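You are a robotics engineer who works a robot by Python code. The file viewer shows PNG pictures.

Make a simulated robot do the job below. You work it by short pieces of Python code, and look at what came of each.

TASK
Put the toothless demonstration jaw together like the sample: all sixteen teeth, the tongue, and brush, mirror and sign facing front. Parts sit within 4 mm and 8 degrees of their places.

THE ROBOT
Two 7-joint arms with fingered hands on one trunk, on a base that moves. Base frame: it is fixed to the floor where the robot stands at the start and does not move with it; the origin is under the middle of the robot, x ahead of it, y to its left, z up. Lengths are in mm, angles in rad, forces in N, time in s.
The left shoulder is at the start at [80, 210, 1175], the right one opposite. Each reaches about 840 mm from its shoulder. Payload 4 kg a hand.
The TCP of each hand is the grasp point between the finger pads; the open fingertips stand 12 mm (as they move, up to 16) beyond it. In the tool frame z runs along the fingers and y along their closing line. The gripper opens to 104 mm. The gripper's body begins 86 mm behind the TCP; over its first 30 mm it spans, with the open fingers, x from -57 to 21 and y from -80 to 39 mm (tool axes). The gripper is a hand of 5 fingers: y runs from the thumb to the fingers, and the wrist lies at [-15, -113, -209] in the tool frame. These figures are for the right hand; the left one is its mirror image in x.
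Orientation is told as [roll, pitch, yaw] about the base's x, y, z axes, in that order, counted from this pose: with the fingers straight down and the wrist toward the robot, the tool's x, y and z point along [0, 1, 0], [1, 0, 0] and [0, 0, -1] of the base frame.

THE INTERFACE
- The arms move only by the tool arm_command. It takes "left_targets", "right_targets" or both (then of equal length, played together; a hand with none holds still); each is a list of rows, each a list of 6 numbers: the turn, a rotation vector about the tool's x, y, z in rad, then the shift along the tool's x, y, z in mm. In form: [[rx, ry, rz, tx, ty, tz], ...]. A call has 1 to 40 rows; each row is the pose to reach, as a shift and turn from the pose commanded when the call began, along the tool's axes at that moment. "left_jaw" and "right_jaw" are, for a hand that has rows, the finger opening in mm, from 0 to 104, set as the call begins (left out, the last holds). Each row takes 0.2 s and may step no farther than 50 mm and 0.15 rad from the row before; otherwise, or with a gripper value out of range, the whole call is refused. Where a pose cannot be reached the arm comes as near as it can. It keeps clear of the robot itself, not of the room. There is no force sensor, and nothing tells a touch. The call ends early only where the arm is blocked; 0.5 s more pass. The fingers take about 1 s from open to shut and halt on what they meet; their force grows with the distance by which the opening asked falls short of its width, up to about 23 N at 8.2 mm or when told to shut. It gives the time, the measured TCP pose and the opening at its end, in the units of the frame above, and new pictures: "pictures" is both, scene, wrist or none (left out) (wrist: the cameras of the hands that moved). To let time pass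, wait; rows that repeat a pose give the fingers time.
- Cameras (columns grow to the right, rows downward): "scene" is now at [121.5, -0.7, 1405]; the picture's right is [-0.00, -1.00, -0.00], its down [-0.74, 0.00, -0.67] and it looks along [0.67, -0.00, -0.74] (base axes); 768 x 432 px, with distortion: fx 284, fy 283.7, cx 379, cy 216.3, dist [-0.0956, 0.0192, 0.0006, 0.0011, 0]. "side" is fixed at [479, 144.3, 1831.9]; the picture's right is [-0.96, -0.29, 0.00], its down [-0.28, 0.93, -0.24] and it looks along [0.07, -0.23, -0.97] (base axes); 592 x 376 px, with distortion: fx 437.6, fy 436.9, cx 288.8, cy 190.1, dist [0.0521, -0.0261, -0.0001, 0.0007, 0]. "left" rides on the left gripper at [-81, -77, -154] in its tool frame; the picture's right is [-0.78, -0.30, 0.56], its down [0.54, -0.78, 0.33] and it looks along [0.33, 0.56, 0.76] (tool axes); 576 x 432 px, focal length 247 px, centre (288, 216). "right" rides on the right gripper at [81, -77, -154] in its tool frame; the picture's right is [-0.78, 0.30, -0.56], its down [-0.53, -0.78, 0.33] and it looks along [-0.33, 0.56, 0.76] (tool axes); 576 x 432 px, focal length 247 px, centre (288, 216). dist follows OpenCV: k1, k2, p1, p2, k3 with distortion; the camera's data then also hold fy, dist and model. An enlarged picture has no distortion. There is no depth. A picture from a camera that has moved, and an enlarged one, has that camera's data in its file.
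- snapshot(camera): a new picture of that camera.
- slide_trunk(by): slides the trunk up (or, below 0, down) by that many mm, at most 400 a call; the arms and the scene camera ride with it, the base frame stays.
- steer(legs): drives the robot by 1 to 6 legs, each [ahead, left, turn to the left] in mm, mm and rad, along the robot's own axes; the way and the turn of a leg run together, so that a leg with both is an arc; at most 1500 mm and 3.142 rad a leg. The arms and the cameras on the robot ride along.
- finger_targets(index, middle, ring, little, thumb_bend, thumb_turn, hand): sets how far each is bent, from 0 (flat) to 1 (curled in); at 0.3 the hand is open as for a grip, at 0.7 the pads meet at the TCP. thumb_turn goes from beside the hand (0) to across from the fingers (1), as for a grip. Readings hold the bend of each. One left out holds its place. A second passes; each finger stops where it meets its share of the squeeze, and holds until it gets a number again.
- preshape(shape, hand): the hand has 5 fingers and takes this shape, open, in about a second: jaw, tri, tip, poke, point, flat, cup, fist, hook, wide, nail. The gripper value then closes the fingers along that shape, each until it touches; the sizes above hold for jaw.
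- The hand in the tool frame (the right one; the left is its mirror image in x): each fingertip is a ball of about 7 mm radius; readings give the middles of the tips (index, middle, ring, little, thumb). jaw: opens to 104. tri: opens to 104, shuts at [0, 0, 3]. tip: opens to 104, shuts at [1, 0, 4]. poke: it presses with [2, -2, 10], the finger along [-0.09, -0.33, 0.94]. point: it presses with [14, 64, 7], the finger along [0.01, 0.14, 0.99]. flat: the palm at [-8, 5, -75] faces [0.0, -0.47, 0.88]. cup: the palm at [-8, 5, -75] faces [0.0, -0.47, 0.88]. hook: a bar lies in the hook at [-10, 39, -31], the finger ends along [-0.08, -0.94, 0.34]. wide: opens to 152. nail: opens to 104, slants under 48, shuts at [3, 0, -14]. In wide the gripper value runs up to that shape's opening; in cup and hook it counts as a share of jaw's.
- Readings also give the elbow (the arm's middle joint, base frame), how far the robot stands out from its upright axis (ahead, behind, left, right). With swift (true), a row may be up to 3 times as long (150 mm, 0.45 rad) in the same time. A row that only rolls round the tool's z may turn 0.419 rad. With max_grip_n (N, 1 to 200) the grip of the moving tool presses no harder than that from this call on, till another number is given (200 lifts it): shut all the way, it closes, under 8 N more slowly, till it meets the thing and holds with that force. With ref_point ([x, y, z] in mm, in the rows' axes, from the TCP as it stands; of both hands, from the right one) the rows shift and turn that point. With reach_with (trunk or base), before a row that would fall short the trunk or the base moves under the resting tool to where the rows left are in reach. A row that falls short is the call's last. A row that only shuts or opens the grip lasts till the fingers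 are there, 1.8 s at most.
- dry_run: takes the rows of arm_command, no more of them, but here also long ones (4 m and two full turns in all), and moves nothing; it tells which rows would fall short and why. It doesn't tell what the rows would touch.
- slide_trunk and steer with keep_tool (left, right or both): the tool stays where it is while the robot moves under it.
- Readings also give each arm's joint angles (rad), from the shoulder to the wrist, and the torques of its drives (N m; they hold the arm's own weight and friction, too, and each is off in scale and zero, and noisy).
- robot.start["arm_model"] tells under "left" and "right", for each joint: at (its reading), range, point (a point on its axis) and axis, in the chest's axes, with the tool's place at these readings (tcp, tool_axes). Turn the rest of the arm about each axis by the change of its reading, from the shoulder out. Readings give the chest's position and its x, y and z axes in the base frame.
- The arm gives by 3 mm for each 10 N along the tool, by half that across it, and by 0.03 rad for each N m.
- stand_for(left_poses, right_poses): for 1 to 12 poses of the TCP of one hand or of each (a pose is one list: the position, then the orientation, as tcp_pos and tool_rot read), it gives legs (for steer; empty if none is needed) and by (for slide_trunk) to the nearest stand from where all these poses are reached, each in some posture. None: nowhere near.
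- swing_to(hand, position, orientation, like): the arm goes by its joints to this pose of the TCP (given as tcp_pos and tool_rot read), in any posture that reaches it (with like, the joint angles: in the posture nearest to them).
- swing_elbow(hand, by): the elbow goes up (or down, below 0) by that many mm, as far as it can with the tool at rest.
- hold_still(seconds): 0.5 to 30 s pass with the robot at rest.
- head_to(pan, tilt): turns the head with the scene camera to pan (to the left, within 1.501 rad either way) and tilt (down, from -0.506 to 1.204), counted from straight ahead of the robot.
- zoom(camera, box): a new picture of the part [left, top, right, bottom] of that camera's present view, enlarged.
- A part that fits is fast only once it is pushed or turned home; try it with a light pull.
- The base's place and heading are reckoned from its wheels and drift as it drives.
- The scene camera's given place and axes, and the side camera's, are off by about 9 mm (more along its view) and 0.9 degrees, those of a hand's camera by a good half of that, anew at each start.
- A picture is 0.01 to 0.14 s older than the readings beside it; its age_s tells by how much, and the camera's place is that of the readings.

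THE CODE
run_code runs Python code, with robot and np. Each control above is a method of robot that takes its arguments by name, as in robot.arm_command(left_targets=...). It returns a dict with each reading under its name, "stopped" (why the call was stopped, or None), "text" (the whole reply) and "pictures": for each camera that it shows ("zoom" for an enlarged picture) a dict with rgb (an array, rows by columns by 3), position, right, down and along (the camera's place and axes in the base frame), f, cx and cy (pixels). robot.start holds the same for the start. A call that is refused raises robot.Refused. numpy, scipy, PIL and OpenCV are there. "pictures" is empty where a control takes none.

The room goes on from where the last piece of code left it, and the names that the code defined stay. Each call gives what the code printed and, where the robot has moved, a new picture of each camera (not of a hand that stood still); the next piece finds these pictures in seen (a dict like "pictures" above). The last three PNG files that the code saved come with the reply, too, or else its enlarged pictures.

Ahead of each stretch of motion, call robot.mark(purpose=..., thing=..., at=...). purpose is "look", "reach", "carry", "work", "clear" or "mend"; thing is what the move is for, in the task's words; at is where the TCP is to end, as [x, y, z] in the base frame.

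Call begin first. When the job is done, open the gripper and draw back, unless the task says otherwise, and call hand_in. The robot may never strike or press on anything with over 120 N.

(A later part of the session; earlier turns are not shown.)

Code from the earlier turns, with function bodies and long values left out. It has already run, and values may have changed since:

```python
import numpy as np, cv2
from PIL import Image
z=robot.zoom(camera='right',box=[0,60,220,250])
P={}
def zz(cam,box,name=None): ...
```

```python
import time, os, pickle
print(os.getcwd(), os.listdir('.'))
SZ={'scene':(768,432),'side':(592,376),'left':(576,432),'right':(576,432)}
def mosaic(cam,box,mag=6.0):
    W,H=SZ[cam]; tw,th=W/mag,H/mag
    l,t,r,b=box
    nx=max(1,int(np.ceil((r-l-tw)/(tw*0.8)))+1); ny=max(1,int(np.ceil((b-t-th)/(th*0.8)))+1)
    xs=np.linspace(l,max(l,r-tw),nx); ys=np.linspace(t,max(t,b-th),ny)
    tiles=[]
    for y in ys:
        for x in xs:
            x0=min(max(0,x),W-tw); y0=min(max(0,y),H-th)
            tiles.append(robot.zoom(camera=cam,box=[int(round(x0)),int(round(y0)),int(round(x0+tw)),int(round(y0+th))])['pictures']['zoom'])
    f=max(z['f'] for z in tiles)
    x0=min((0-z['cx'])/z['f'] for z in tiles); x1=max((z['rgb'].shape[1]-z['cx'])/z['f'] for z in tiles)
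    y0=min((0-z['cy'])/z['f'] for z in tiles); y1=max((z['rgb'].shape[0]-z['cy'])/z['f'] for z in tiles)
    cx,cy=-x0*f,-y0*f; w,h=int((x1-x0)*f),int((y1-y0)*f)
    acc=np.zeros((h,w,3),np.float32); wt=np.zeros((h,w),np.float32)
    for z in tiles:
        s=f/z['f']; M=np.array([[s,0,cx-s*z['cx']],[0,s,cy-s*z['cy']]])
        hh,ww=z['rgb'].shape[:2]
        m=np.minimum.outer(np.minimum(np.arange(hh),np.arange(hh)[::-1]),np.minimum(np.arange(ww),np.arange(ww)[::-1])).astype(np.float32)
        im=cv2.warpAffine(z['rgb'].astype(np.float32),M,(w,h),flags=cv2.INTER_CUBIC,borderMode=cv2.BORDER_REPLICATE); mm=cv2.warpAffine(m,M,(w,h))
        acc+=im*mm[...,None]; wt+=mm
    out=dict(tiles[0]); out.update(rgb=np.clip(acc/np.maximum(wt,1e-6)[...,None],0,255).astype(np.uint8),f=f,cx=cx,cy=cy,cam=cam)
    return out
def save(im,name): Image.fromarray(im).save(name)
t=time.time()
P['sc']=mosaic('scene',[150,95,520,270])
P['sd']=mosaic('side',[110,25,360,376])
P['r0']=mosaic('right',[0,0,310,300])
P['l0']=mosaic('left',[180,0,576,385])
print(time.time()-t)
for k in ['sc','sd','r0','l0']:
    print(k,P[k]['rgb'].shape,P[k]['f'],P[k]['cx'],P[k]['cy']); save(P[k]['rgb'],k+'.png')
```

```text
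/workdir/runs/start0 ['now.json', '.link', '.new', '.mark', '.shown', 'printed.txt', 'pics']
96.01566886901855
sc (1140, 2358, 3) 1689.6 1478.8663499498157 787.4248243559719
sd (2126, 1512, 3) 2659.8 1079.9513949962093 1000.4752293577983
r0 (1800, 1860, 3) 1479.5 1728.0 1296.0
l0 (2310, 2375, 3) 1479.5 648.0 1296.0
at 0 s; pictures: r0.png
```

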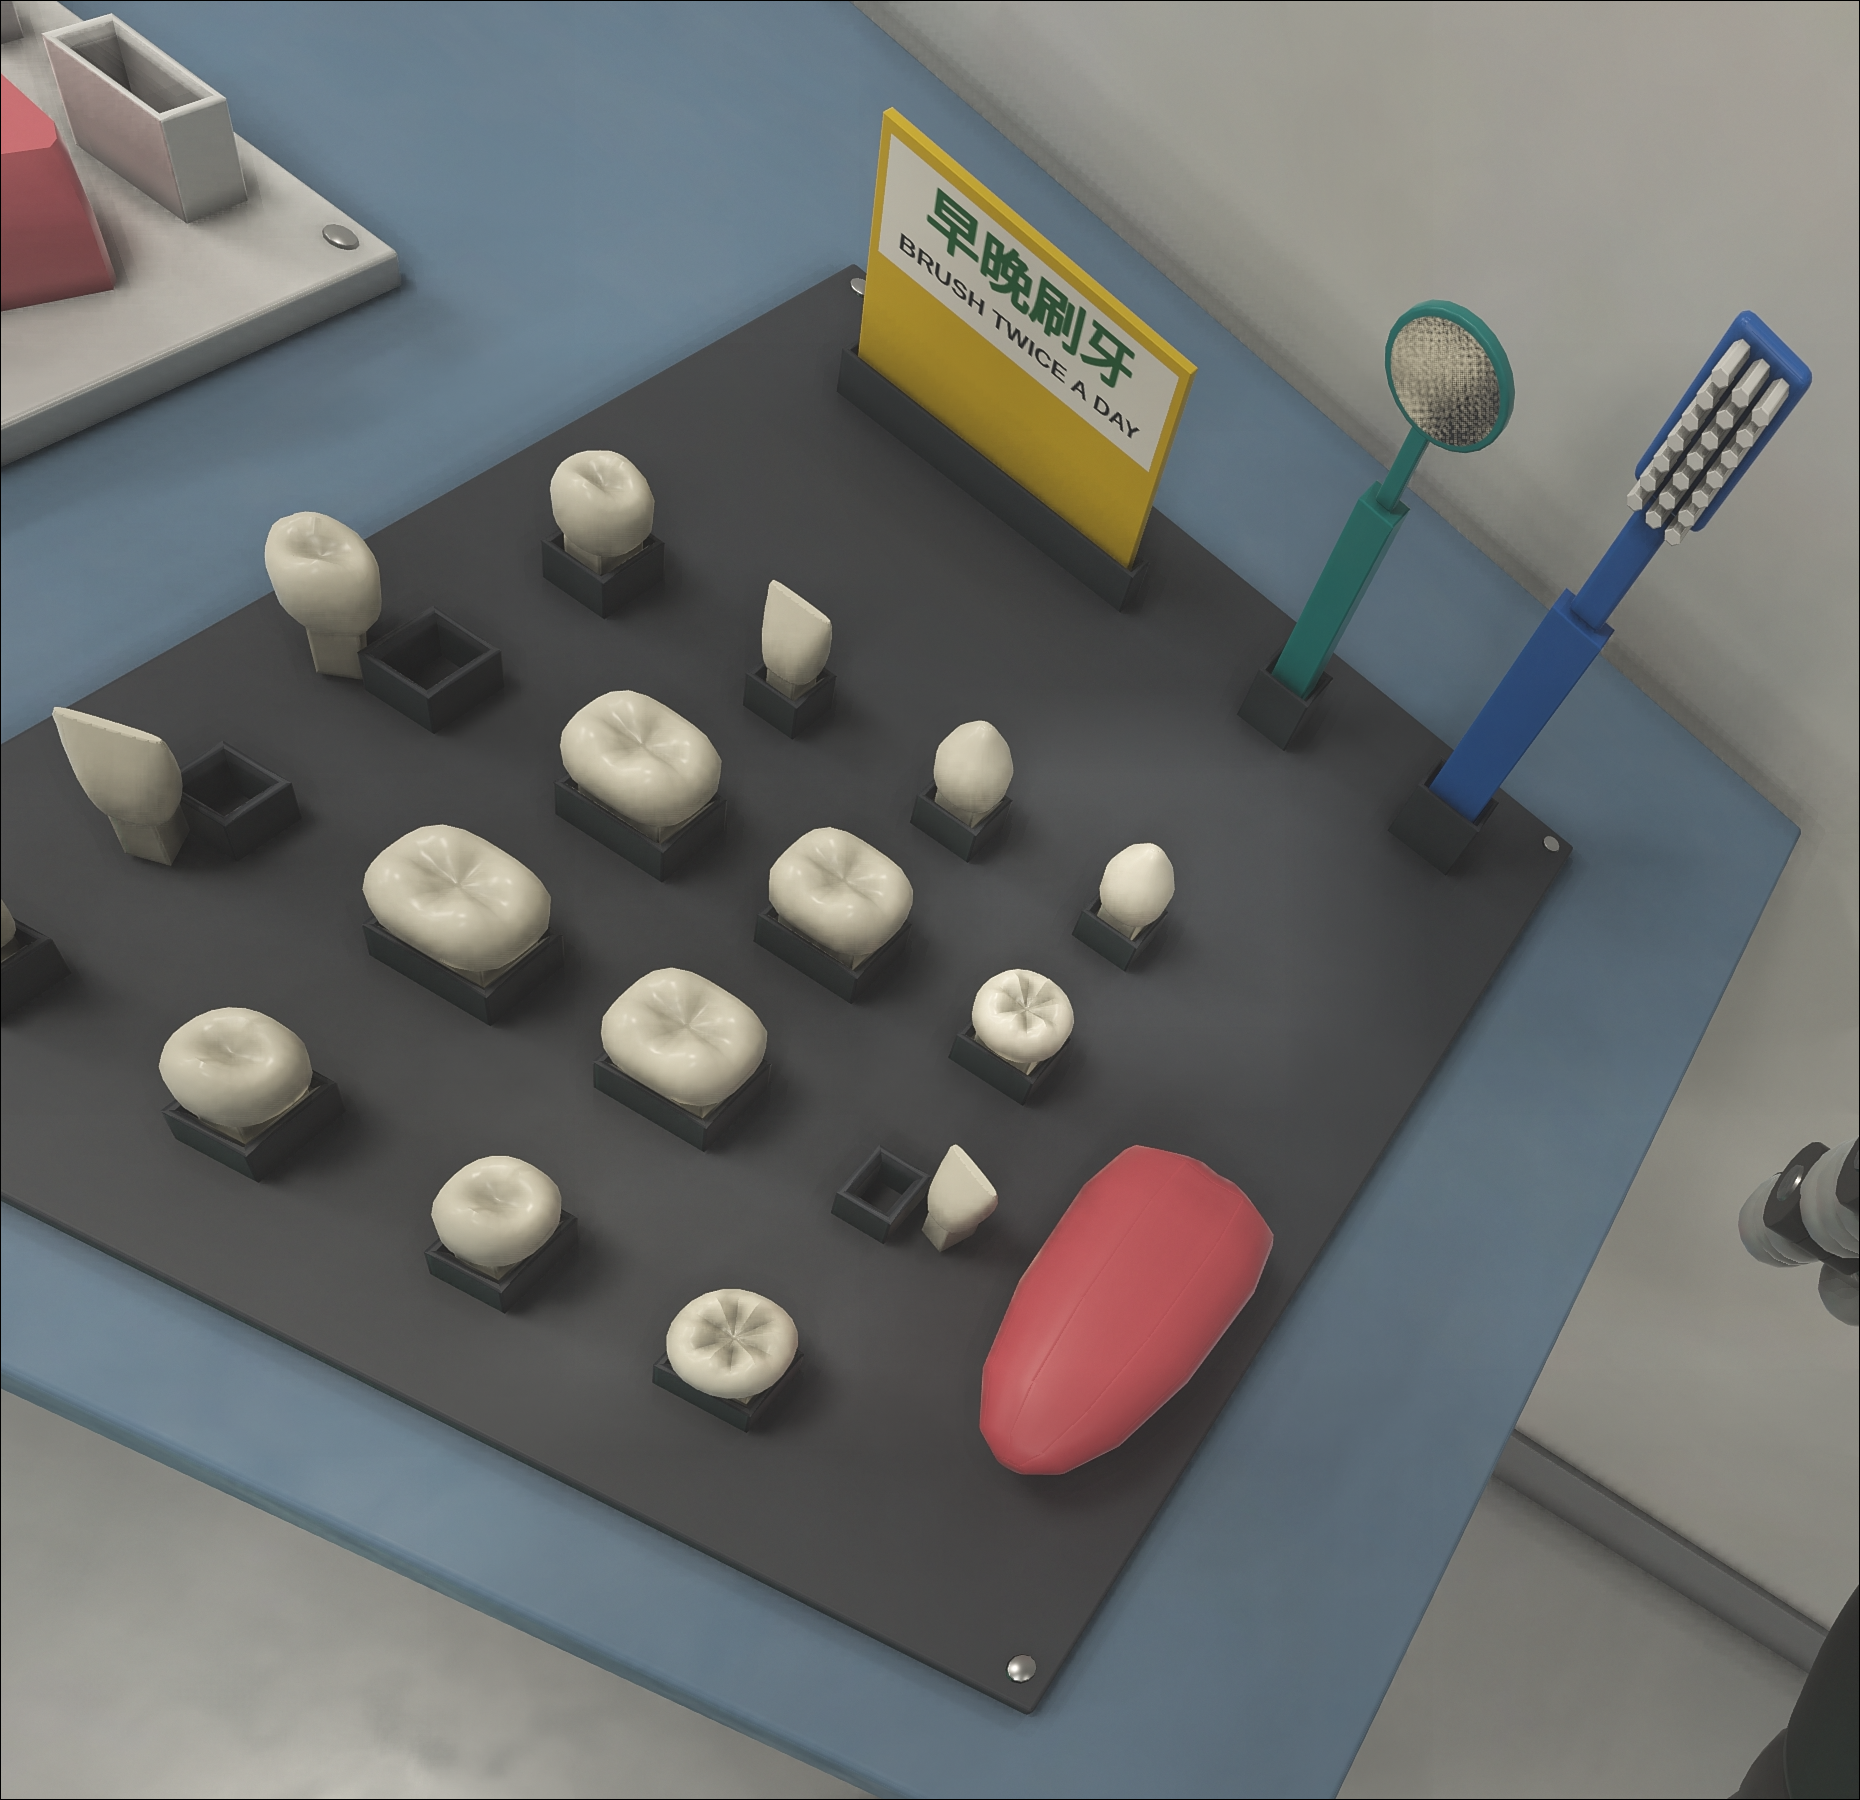

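View /workdir/runs/start0/sc.png

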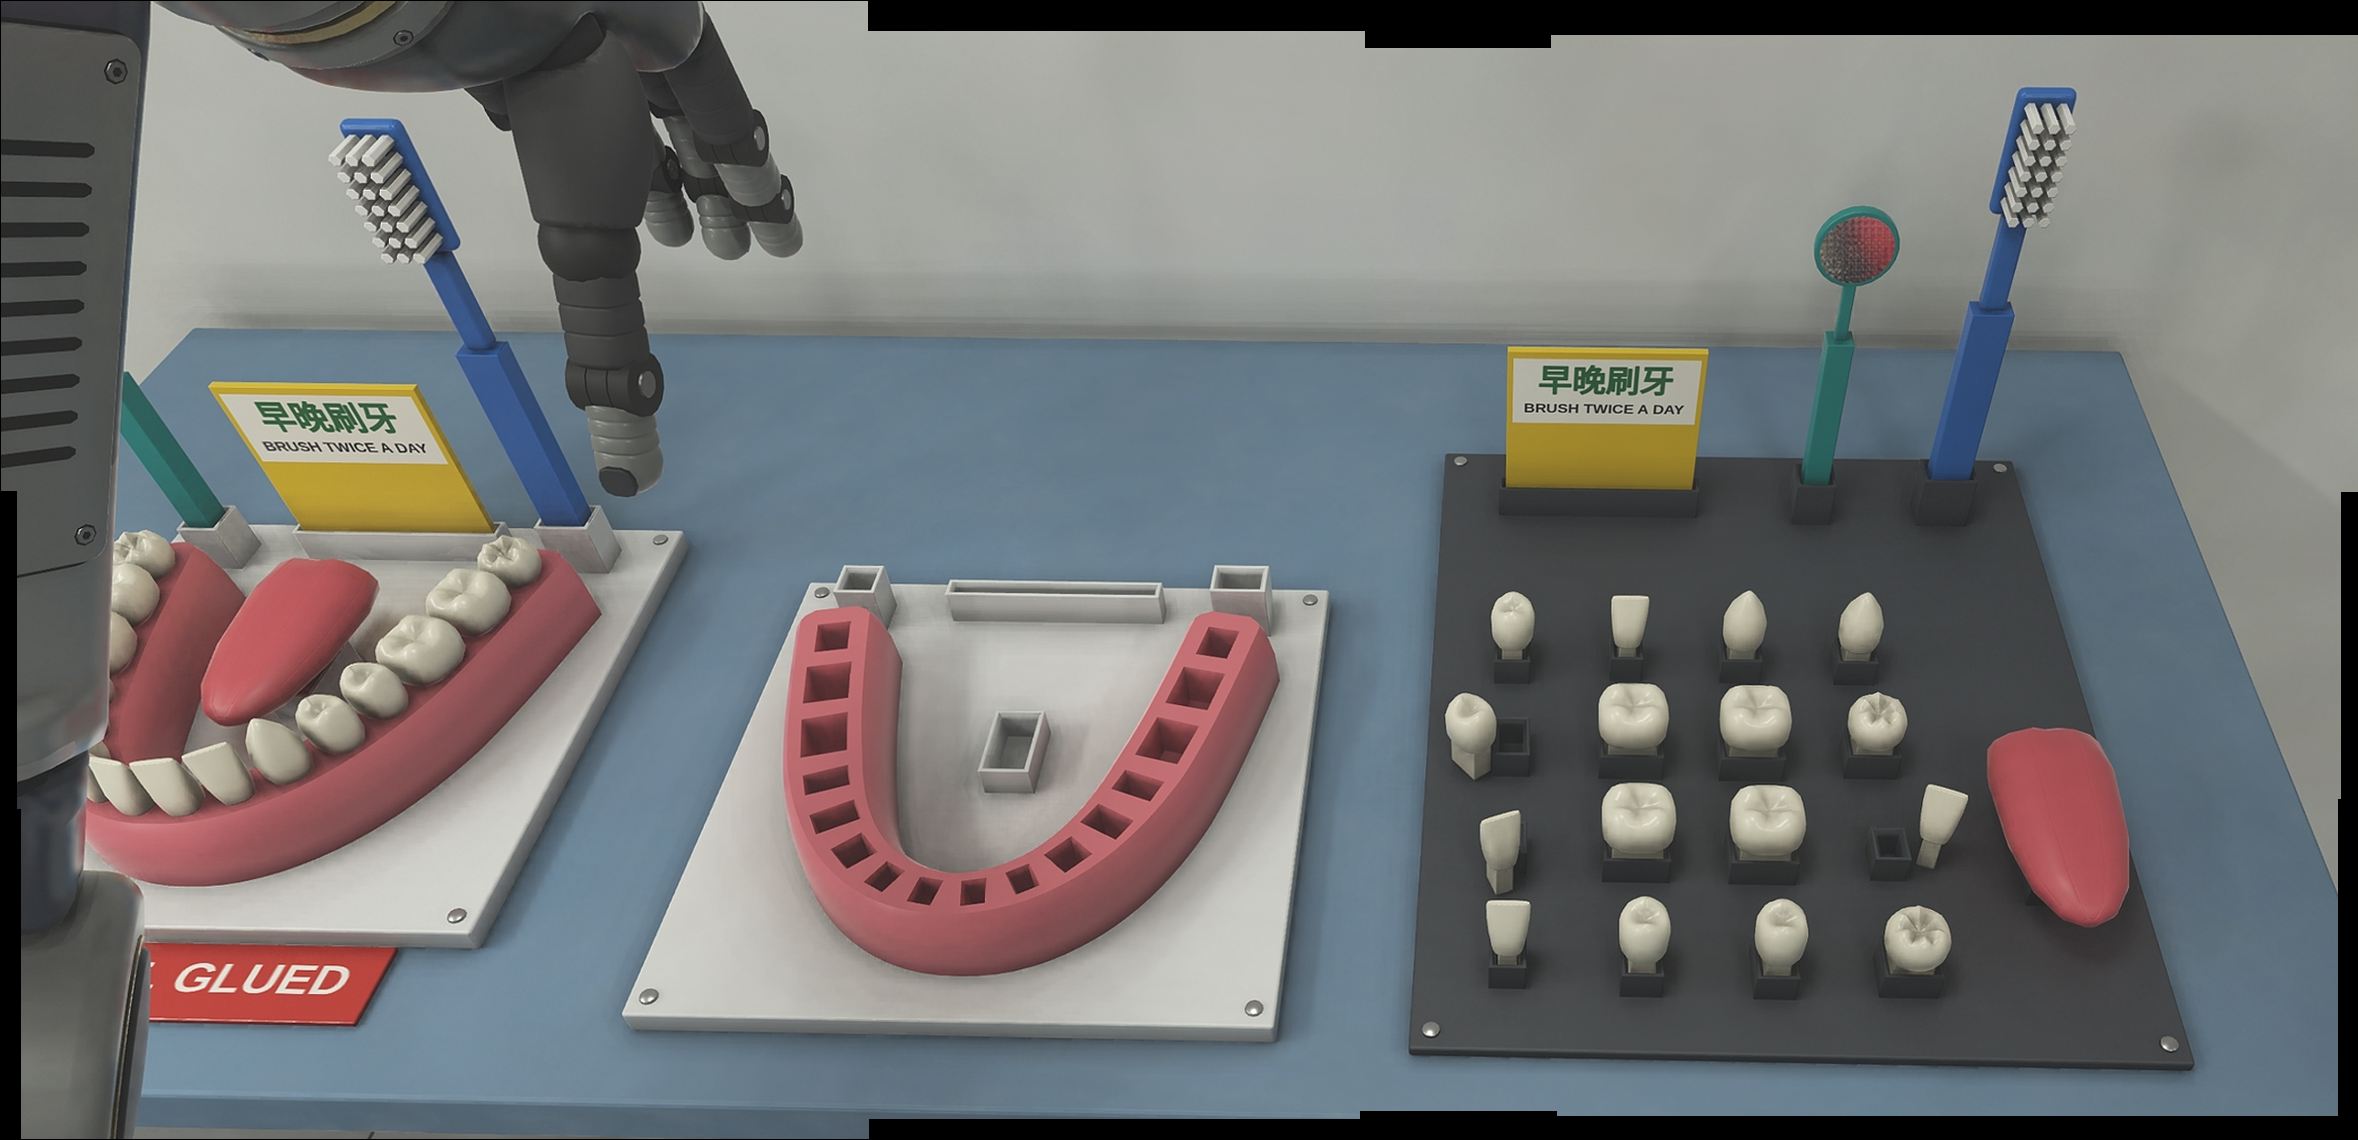

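View /workdir/runs/start0/sd.png

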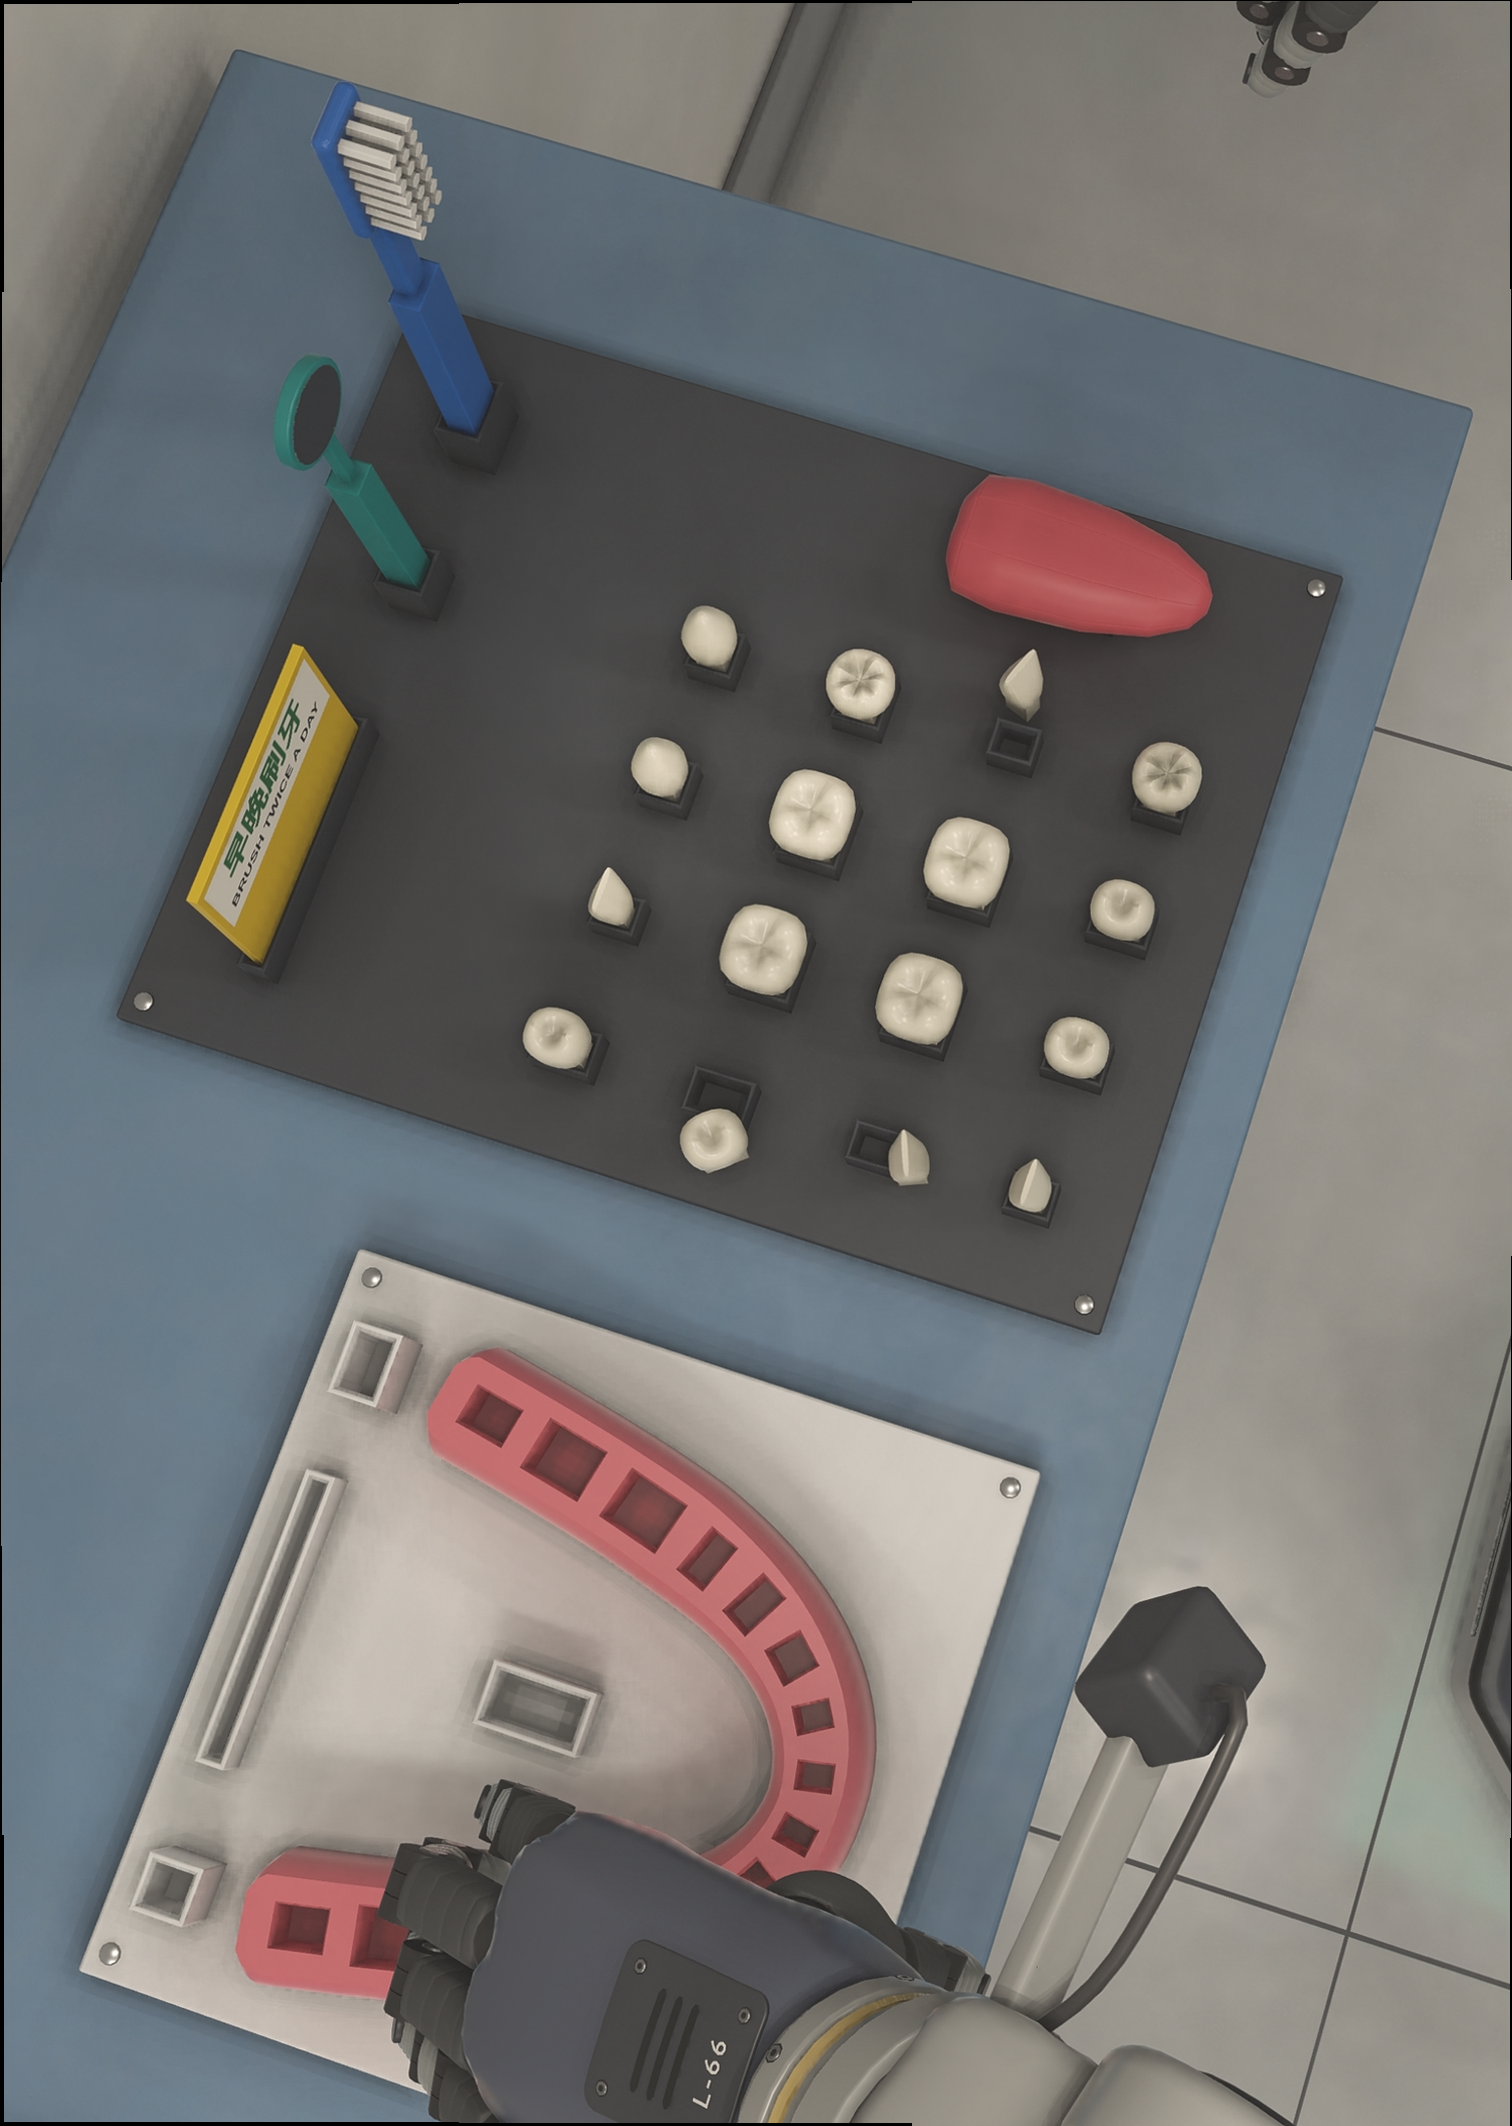

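View /workdir/runs/start0/l0.png

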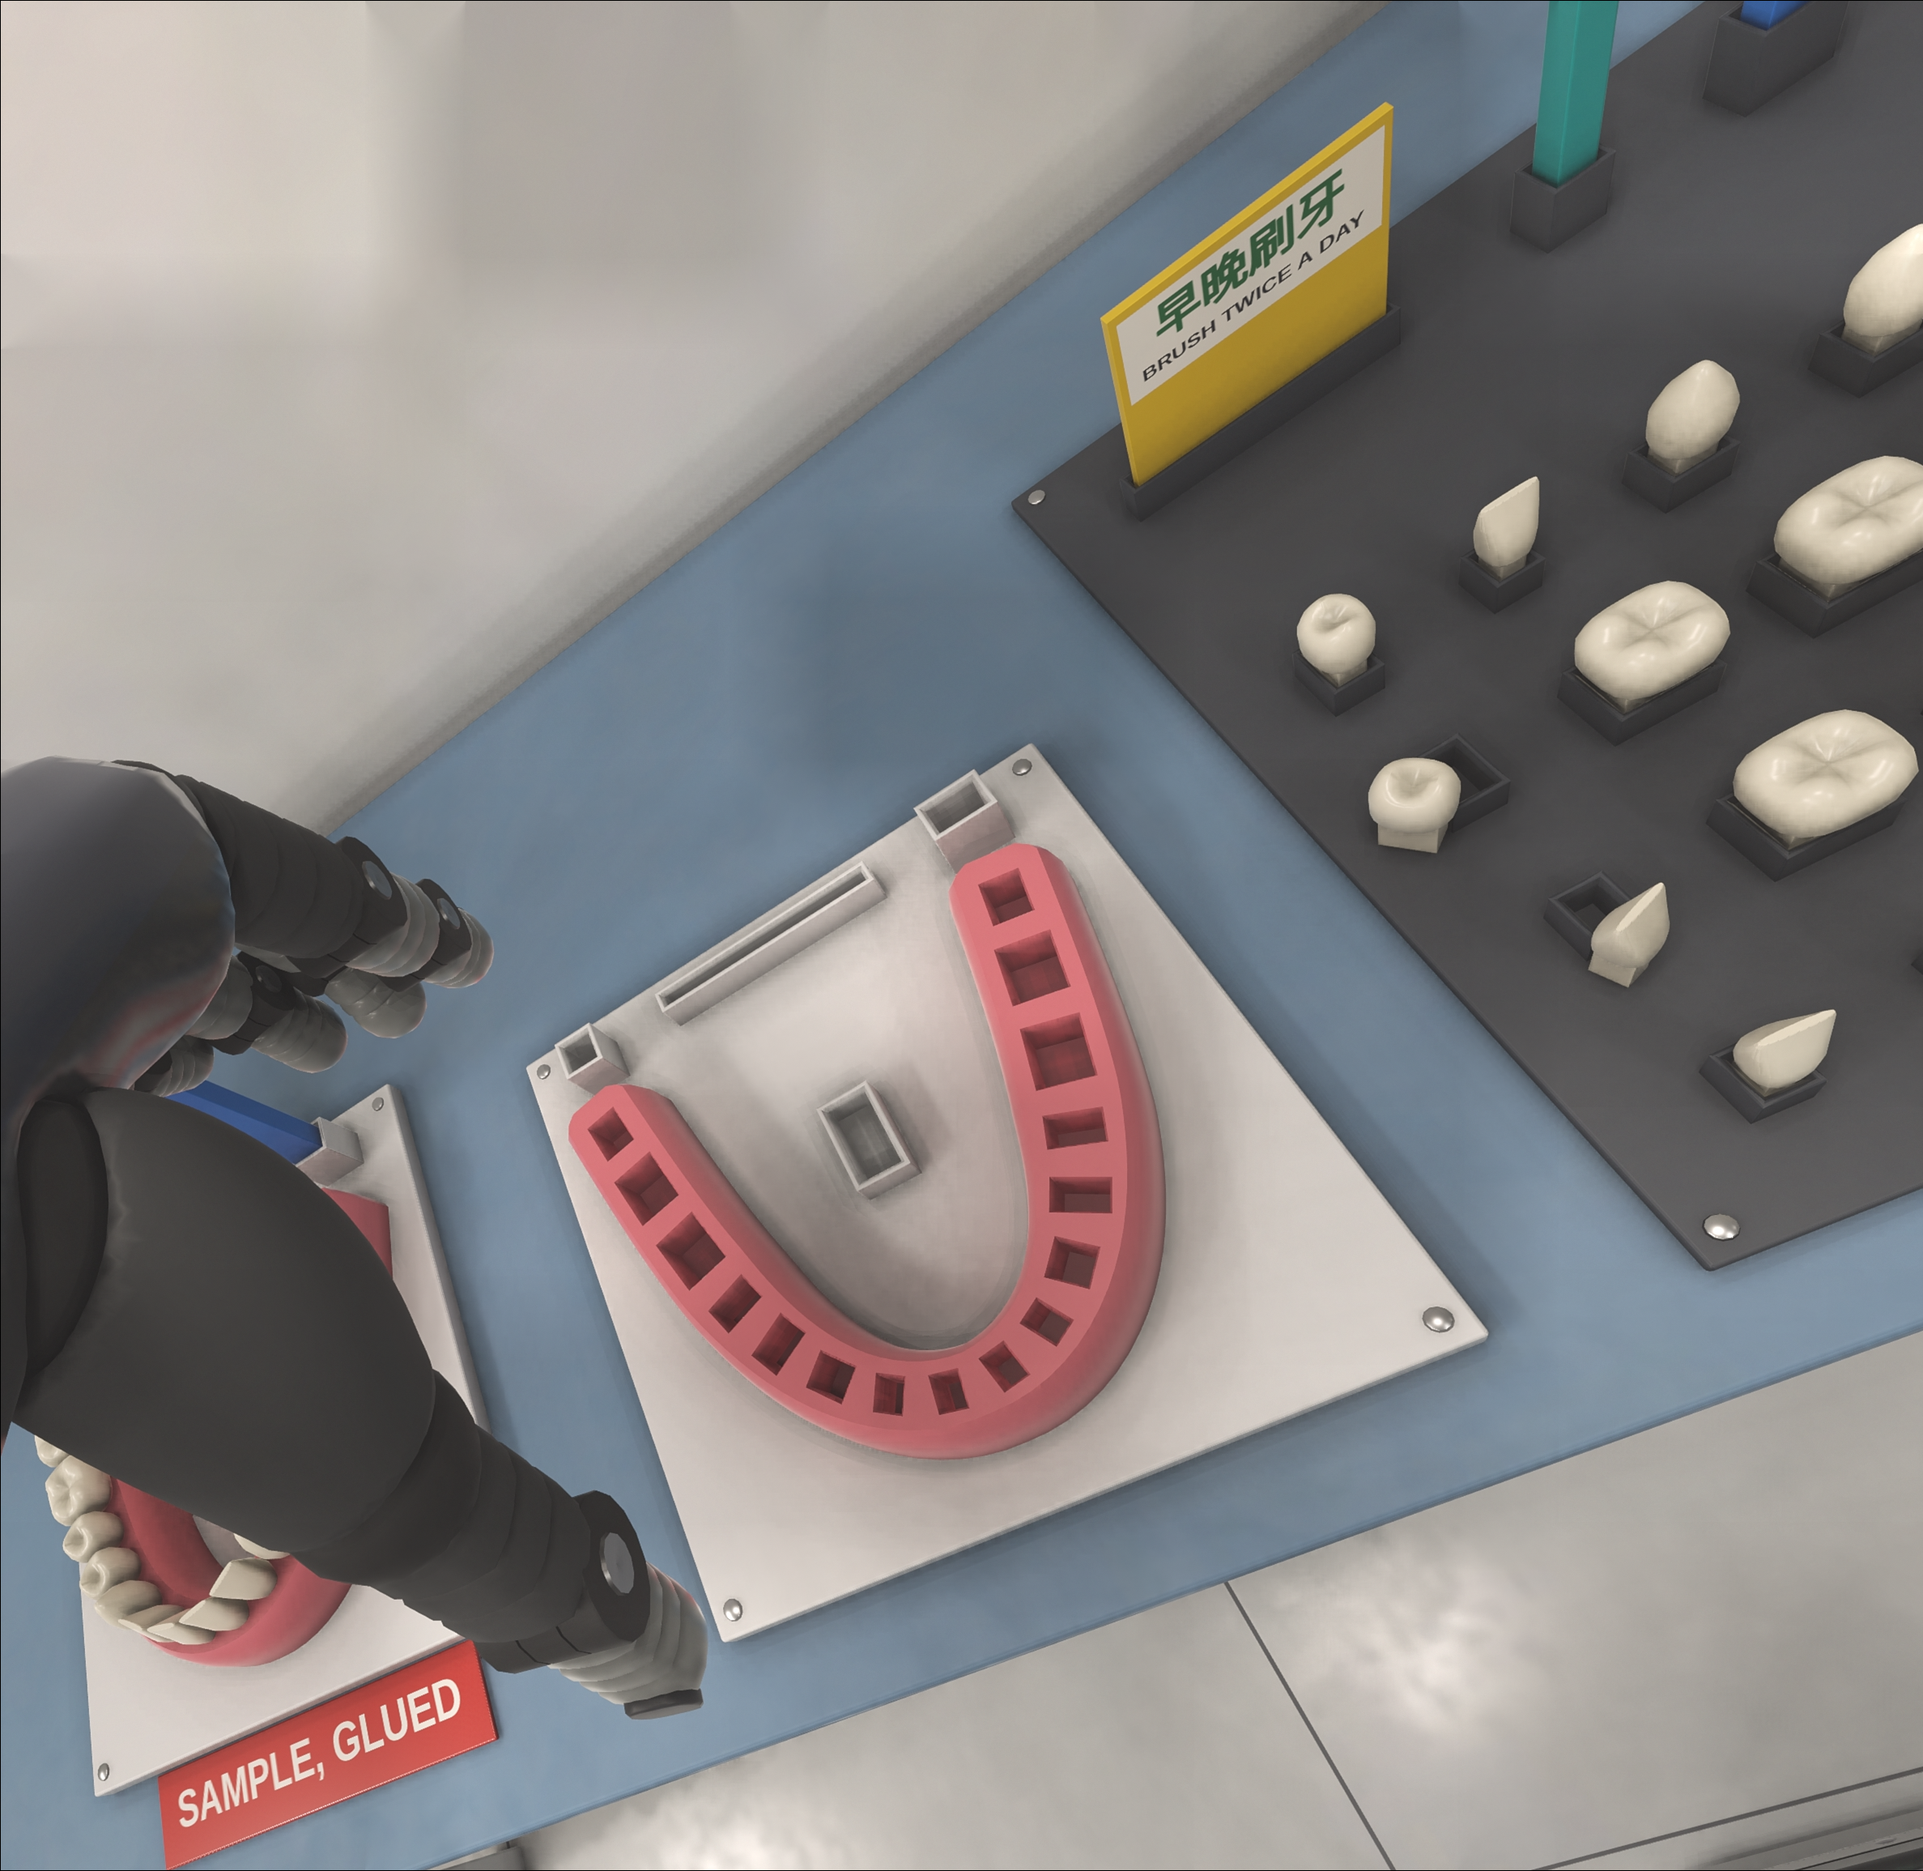

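```python
from scipy.optimize import least_squares
from scipy.spatial.transform import Rotation as Ro
def camR(p):
    R=np.array([p['right'],p['down'],p['along']]).T
    u,s,vt=np.linalg.svd(R); return u@vt
s=2375/1958
obs={'sc':dict(Jbl=(822,592),Jbr=(1310,600),Jfl=(649,996),Jfr=(1254,1008),Tbl=(1460,461),Tbr=(2000,468),Tfl=(1431,1029),Tfr=(2169,1044),Sl=(1508,351),Sr=(1708,354),tab=(2120,352),Mfl=(457,915),Mbr=(660,539)),
'sd':dict(Jbl=(110,1953),Jbr=(372,1277),Jfr=(1010,1487),Tbl=(143,1001),Tfl=(1084,1304),Tfr=(1316,588),Sl=(198,903),Sr=(305,648),tab=(236,50)),
'l0':{k:(v[0]*s,v[1]*s) for k,v in dict(Jbl=(553,1090),Jbr=(1041,780),Jfl=(746,1638),Jfr=(1464,1342),Tbl=(1055,506),Tfl=(1752,1248),Sl=(1128,330),Sr=(1419,110),Mbr=(385,1123)).items()},
'r0':dict(Jbr=(340,236),Tbr=(1551,843),Tfr=(1021,1667),Sl=(884,112),Sr=(1190,375),tab=(1802,830))}
del obs['sc']['Mfl']
names=sorted({n for c in obs.values() for n in c}); cams=list(obs)
def proj(p,X,R=None,C=None):
    R=p.get('R',None) if R is None else R
    if R is None: R=camR(p)
    C=p.get('C',p['position']) if C is None else C
    q=(np.asarray(X,float)-C)@R
    return np.stack([p['f']*q[...,0]/q[...,2]+p['cx'],p['f']*q[...,1]/q[...,2]+p['cy']],-1)
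def ray(p,uv):
    R=p['R'] if 'R' in p else camR(p)
    uv=np.asarray(uv,float)
    d=np.stack([(uv[...,0]-p['cx'])/p['f'],(uv[...,1]-p['cy'])/p['f'],np.ones(uv.shape[:-1])],-1)@R.T
    return p.get('C',p['position']),d/np.linalg.norm(d,axis=-1,keepdims=True)
def tri(lst):
    A=np.zeros((3,3));b=np.zeros(3)
    for p,uv in lst:
        c,d=ray(p,uv); M=np.eye(3)-np.outer(d,d); A+=M;b+=M@c
    return np.linalg.solve(A,b)
def onz(p,uv,z):
    c,d=ray(p,uv); return c+d*((z-c[2])/d[...,2])[...,None]
X0=np.array([tri([(P[c],obs[c][n]) for c in cams if n in obs[c]]) for n in names])
sig={'sc':(6,0.009),'sd':(6,0.009),'l0':(3,0.005),'r0':(3,0.005)}
def res(x):
    X=dict(zip(names,x[24:].reshape(-1,3))); r=[]
    for i,c in enumerate(cams):
        d=x[6*i:6*i+6]; R=Ro.from_rotvec(d[3:]).as_matrix()@camR(P[c]); C=P[c]['position']+d[:3]
        for n,uv in obs[c].items(): r+=list((proj(P[c],X[n],R,C)-uv)/1.0)
        r+=list(d[:3]/sig[c][0])+list(d[3:]/sig[c][1])
    for g in (['Jbl','Jbr','Jfl','Jfr'],['Tbl','Tbr','Tfl','Tfr'],['Sl','Sr']):
        m=np.mean([X[n][2] for n in g]); r+=[(X[n][2]-m)/0.1 for n in g]
    return np.array(r)
sol=least_squares(res,np.r_[np.zeros(24),X0.ravel()],x_scale='jac')
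np.set_printoptions(precision=2,suppress=True,linewidth=160)
print(sol.cost, np.abs(sol.fun).max())
for i,c in enumerate(cams):
    d=sol.x[6*i:6*i+6]; print(c,d[:3],np.degrees(d[3:])); P[c]['R']=Ro.from_rotvec(d[3:]).as_matrix()@camR(P[c]); P[c]['C']=P[c]['position']+d[:3]
XP=dict(zip(names,sol.x[24:].reshape(-1,3)))
for n in names: print(n,XP[n])
for a,b in [('Jbl','Jbr'),('Jfl','Jfr'),('Jbl','Jfl'),('Jbr','Jfr'),('Tbl','Tbr'),('Tfl','Tfr'),('Tbl','Tfl'),('Tbr','Tfr'),('Sl','Sr')]:
    d=XP[a]-XP[b]; print(a,b,np.linalg.norm(d),np.degrees(np.arctan2(d[1],d[0])))
```

```text
10.688147726600093 2.007059846203567
sc [1.52 3.63 3.88] [ 0.22 -0.09  0.21]
sd [ 1.75  0.81 -3.34] [ 0.3  -0.26 -0.39]
l0 [ 1.64  0.33 -6.02] [-0.22 -0.02  0.32]
r0 [-2.45 -1.44  5.89] [-0.04 -0.27 -0.08]
Jbl [789.75 349.05 822.14]
Jbr [782.91  93.11 822.13]
Jfl [533.93 355.42 822.14]
Jfr [527.51  99.6  822.13]
Mbr [832.13 446.99 823.08]
Sl [858.45  -9.56 921.25]
Sr [ 855.66 -110.61  921.23]
Tbl [908.59  16.1  815.87]
Tbr [ 900.12 -290.31  815.88]
Tfl [520.69  25.5  815.88]
Tfr [ 512.98 -280.69  815.87]
tab [1028.06 -393.43  806.8 ]
Jbl Jbr 256.034236150914 88.46928338147508
Jfl Jfr 255.9011551651226 88.5629412187466
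Jbl Jfl 255.89798197945476 -1.4260109320235395
Jbr Jfr 255.47946782544727 -1.4557618625965933
Tbl Tbr 306.5308065142788 88.41685691480312
Tfl Tfr 306.2873153750322 88.55612411306129
Tbl Tfl 388.00761255921896 -1.3875511088674193
Tbr Tfr 387.26237497841953 -1.423333466910177
Sl Sr 101.08868891240184 88.41572937992761
at 0 s; pictures: none, as the robot has not moved
```

```python
print('socket corner',tri([(P['sc'],(1204,628)),(P['sd'],(456,1418)),(P['l0'],(996*s,905*s))]))
print('socket corner',tri([(P['sc'],(1239,629)),(P['sd'],(477,1385)),(P['l0'],(1037*s,884*s))]))
print('brush holder top fl',tri([(P['sc'],(1211,589)),(P['sd'],(367,1405)),(P['l0'],(954*s,857*s)),(P['r0'],(44,35))]))
print('brush holder top fr',tri([(P['sc'],(1268,590)),(P['sd'],(400,1335)),(P['l0'],(1016*s,815*s)),(P['r0'],(161,120))]))
print('tongue holder top fl',tri([(P['sc'],(980,769)),(P['sd'],(577,1755)),(P['l0'],(873*s,1208*s))]))
print('sign holder top fl',tri([(P['sc'],(946,593)),(P['sd'],(222,1769)),(P['l0'],(675*s,1029*s))]))
print('tray holder top',tri([(P['r0'],(434,607)),(P['sd'],(700,1067)),(P['l0'],(1483*s,748*s))]))
print('molar centre',tri([(P['r0'],(643,746)),(P['sd'],(763,946)),(P['l0'],(1682*s,641*s))]))
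print('canine tip',tri([(P['r0'],(982,724)),(P['sd'],(653,750)),(P['l0'],(1738*s,369*s)),(P['sc'],(1749,592))]))
print('incisor tip',tri([(P['r0'],(773,582)),(P['l0'],(1508*s,518*s)),(P['sc'],(1613,597))]))
print('incisor tip',tri([(P['r0'],(830,620)),(P['l0'],(1564*s,486*s)),(P['sc'],(1648,597))]))
print('mirror top',tri([(P['r0'],(1449,376)),(P['sd'],(312,411)),(P['sc'],(1857,248))]))
print('brush top',tri([(P['r0'],(1745,313)),(P['sd'],(318,143)),(P['sc'],(2021,90))]))
print('brush shoulder',tri([(P['r0'],(1603,649)),(P['sd'],(442,265)),(P['sc'],(2014,315))]))
print('tongue tip',tri([(P['r0'],(1020,1460)),(P['sd'],(1208,608)),(P['sc'],(2090,918))]))
def rect(p,z,x0,x1,y0,y1,k=5,ang=0,org=(0,0)):
    xs=np.arange(x1,x0,-1/k); ys=np.arange(y1,y0,-1/k)
    Xg,Yg=np.meshgrid(xs,ys,indexing='ij')
    c,s_=np.cos(ang),np.sin(ang)
    uv=proj(p,np.stack([org[0]+c*Xg-s_*Yg,org[1]+s_*Xg+c*Yg,np.full_like(Xg,z)],-1)).astype(np.float32)
    return cv2.remap(p['rgb'],uv[...,0],uv[...,1],cv2.INTER_CUBIC)
```

```text
socket corner [725.2  136.34 855.36]
socket corner [722.15 120.83 856.97]
brush holder top fl [758.38 139.14 850.27]
brush holder top fr [756.43 111.28 851.66]
tongue holder top fl [648.93 234.91 838.61]
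sign holder top fl [768.54 275.53 839.85]
tray holder top [680.88 -12.55 848.37]
molar centre [675.28 -66.45 851.45]
canine tip [ 735.7  -124.36  868.33]
incisor tip [739.07 -59.84 862.6 ]
incisor tip [738.42 -76.51 862.97]
mirror top [ 860.02 -177.01  978.48]
brush top [ 855.88 -236.34 1057.44]
brush shoulder [ 849.02 -257.55  947.49]
tongue tip [ 551.67 -248.11  850.11]
at 0 s; pictures: none, as the robot has not moved
```

```python
JA=np.radians(-1.46); JO=np.mean([XP[n] for n in ['Jbl','Jbr','Jfl','Jfr']],0); print(JO)
TO=np.mean([XP[n] for n in ['Tbl','Tbr','Tfl','Tfr']],0); print(TO)
a=rect(P['sd'],856,-140,140,-140,140,3.5,JA,JO); b=rect(P['l0'],856,-140,140,-140,140,3.5,JA,JO)
save(np.hstack([a,b]),'a.png')
```

```text
[658.53 224.29 822.13]
[ 710.59 -132.35  815.88]
at 0 s; pictures: a.png
```

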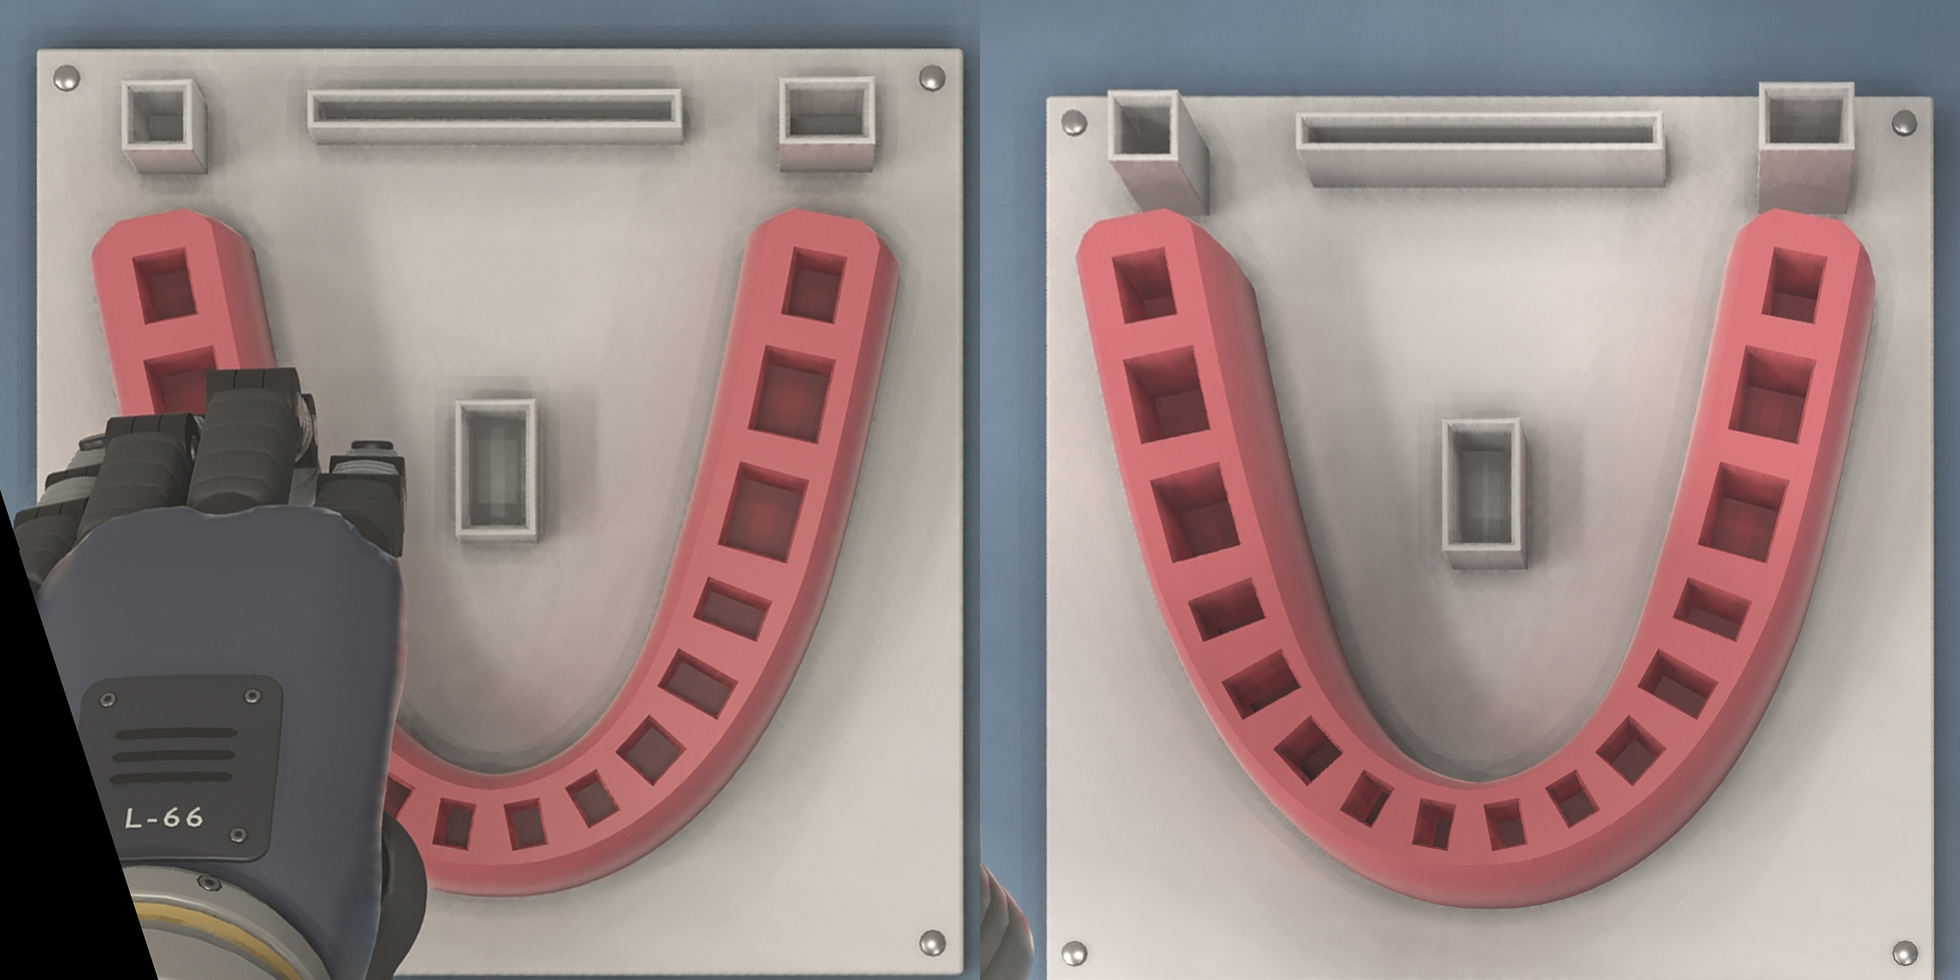

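```python
print('empty holder top far-left',tri([(P['r0'],(434,607)),(P['sd'],(686,1106)),(P['l0'],(1483*s,748*s))]))
print('empty holder top far-right',tri([(P['r0'],(501,653)),(P['sd'],(700,1067)),(P['l0'],(1483*s,748*s))]))
print('empty holder top near-right',tri([(P['r0'],(429,697)),(P['sd'],(757,1085)),(P['l0'],(1537*s,795*s))]))
def gam(im,g=0.6): return (255*(im/255.)**g).astype(np.uint8)
a=rect(P['sd'],828,-190,60,-150,150,3.2,JA,TO); b=rect(P['r0'],828,-190,60,-150,150,3.2,JA,TO)
save(gam(np.hstack([a,b])),'a.png')
```

```text
empty holder top far-left [683.03  -6.99 843.37]
empty holder top far-right [688.55 -18.55 829.73]
empty holder top near-right [664.42 -17.96 830.72]
at 0 s; pictures: a.png
```

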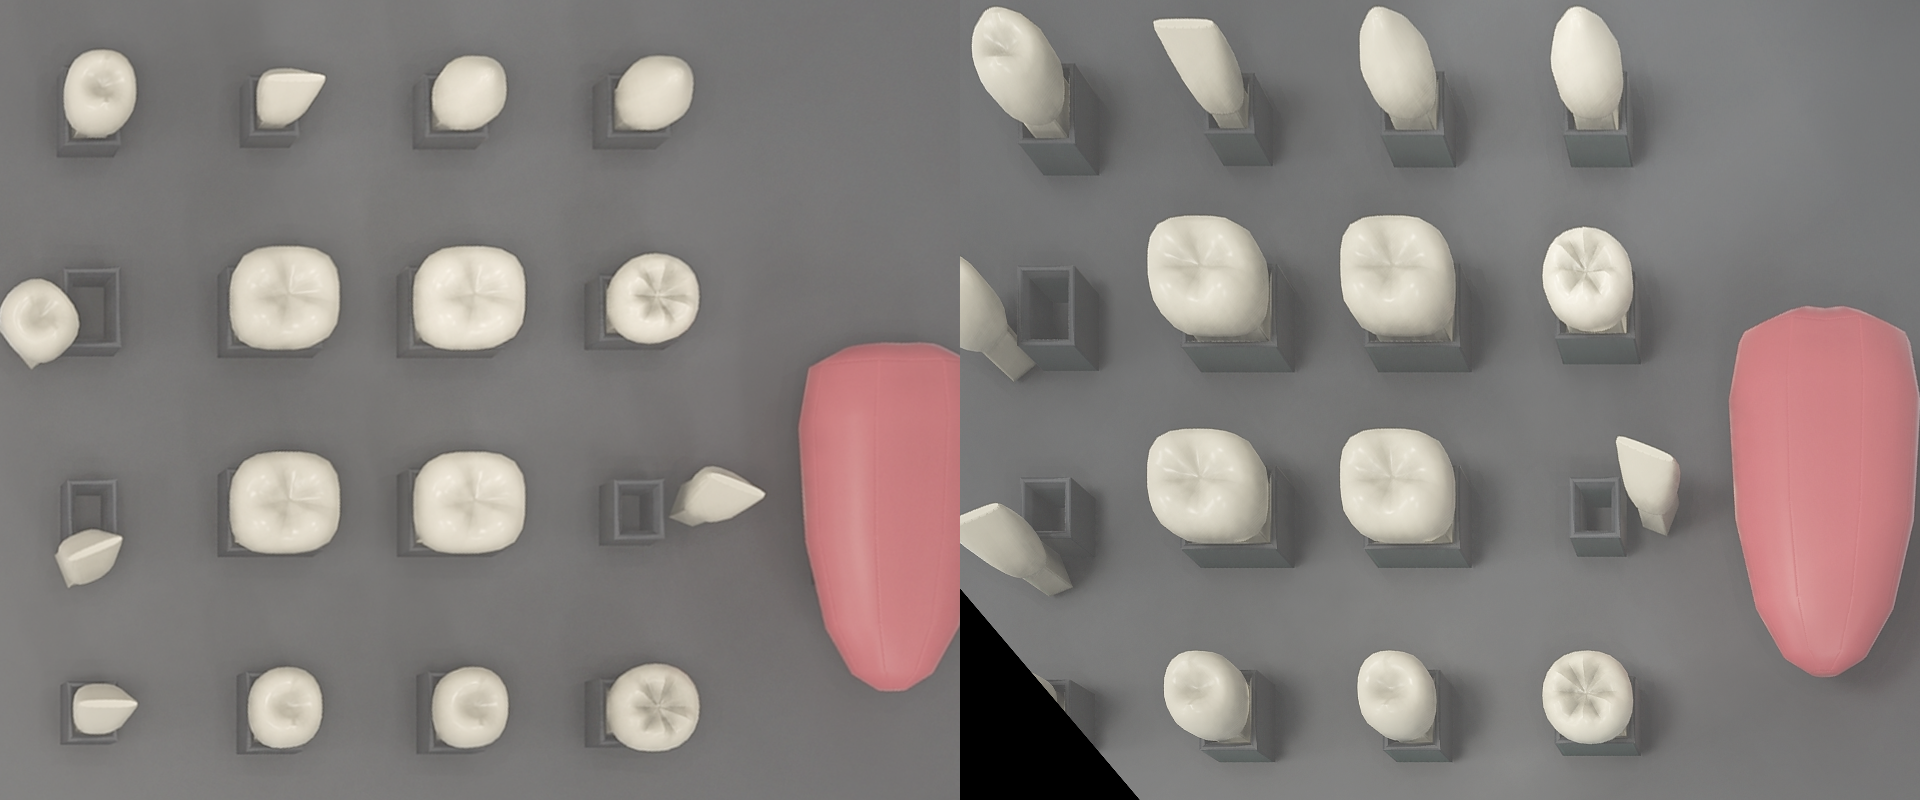

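```python
from PIL import ImageDraw
def crop(p,X,half=30,px=480,g=0.8,ticks=True,up=True):
    # virtual camera looking at X, world-up; returns pic dict
    C=p.get('C',p['position']); R=p['R'] if 'R' in p else camR(p)
    a=np.asarray(X,float)-C; d=np.linalg.norm(a); a/=d
    upv=np.array([0,0,1.]) if up is True else np.asarray(up,float)
    r=np.cross(a,upv); r/=np.linalg.norm(r); dn=np.cross(a,r)
    Rn=np.array([r,dn,a]).T; f=px/2/half*d
    K=np.array([[p['f'],0,p['cx']],[0,p['f'],p['cy']],[0,0,1]]); Kn=np.array([[f,0,px/2],[0,f,px/2],[0,0,1]])
    H=Kn@Rn.T@R@np.linalg.inv(K)
    im=cv2.warpPerspective(p['rgb'],H,(px,px),flags=cv2.INTER_CUBIC)
    return dict(rgb=gam(im,g),R=Rn,C=C,position=C,f=f,cx=px/2,cy=px/2)
def T2W(x,y,z): 
    c,s_=np.cos(JA),np.sin(JA); return np.array([TO[0]+c*x-s_*y,TO[1]+s_*x+c*y,z])
L={'pm':T2W(-42,139,838),'i1':T2W(-115,124,838),'i2':T2W(-97,-68,838)}
CR={}
rows=[]
for n,X in L.items():
    row=[]
    for c in ['sc','r0','l0','sd']:
        CR[n,c]=crop(P[c],X,30,480,up=True if c!='sd' else [1,0,0]); row.append(CR[n,c]['rgb'])
    rows.append(np.hstack(row))
save(np.vstack(rows),'a.png')
```

```text
at 0 s; pictures: a.png
```

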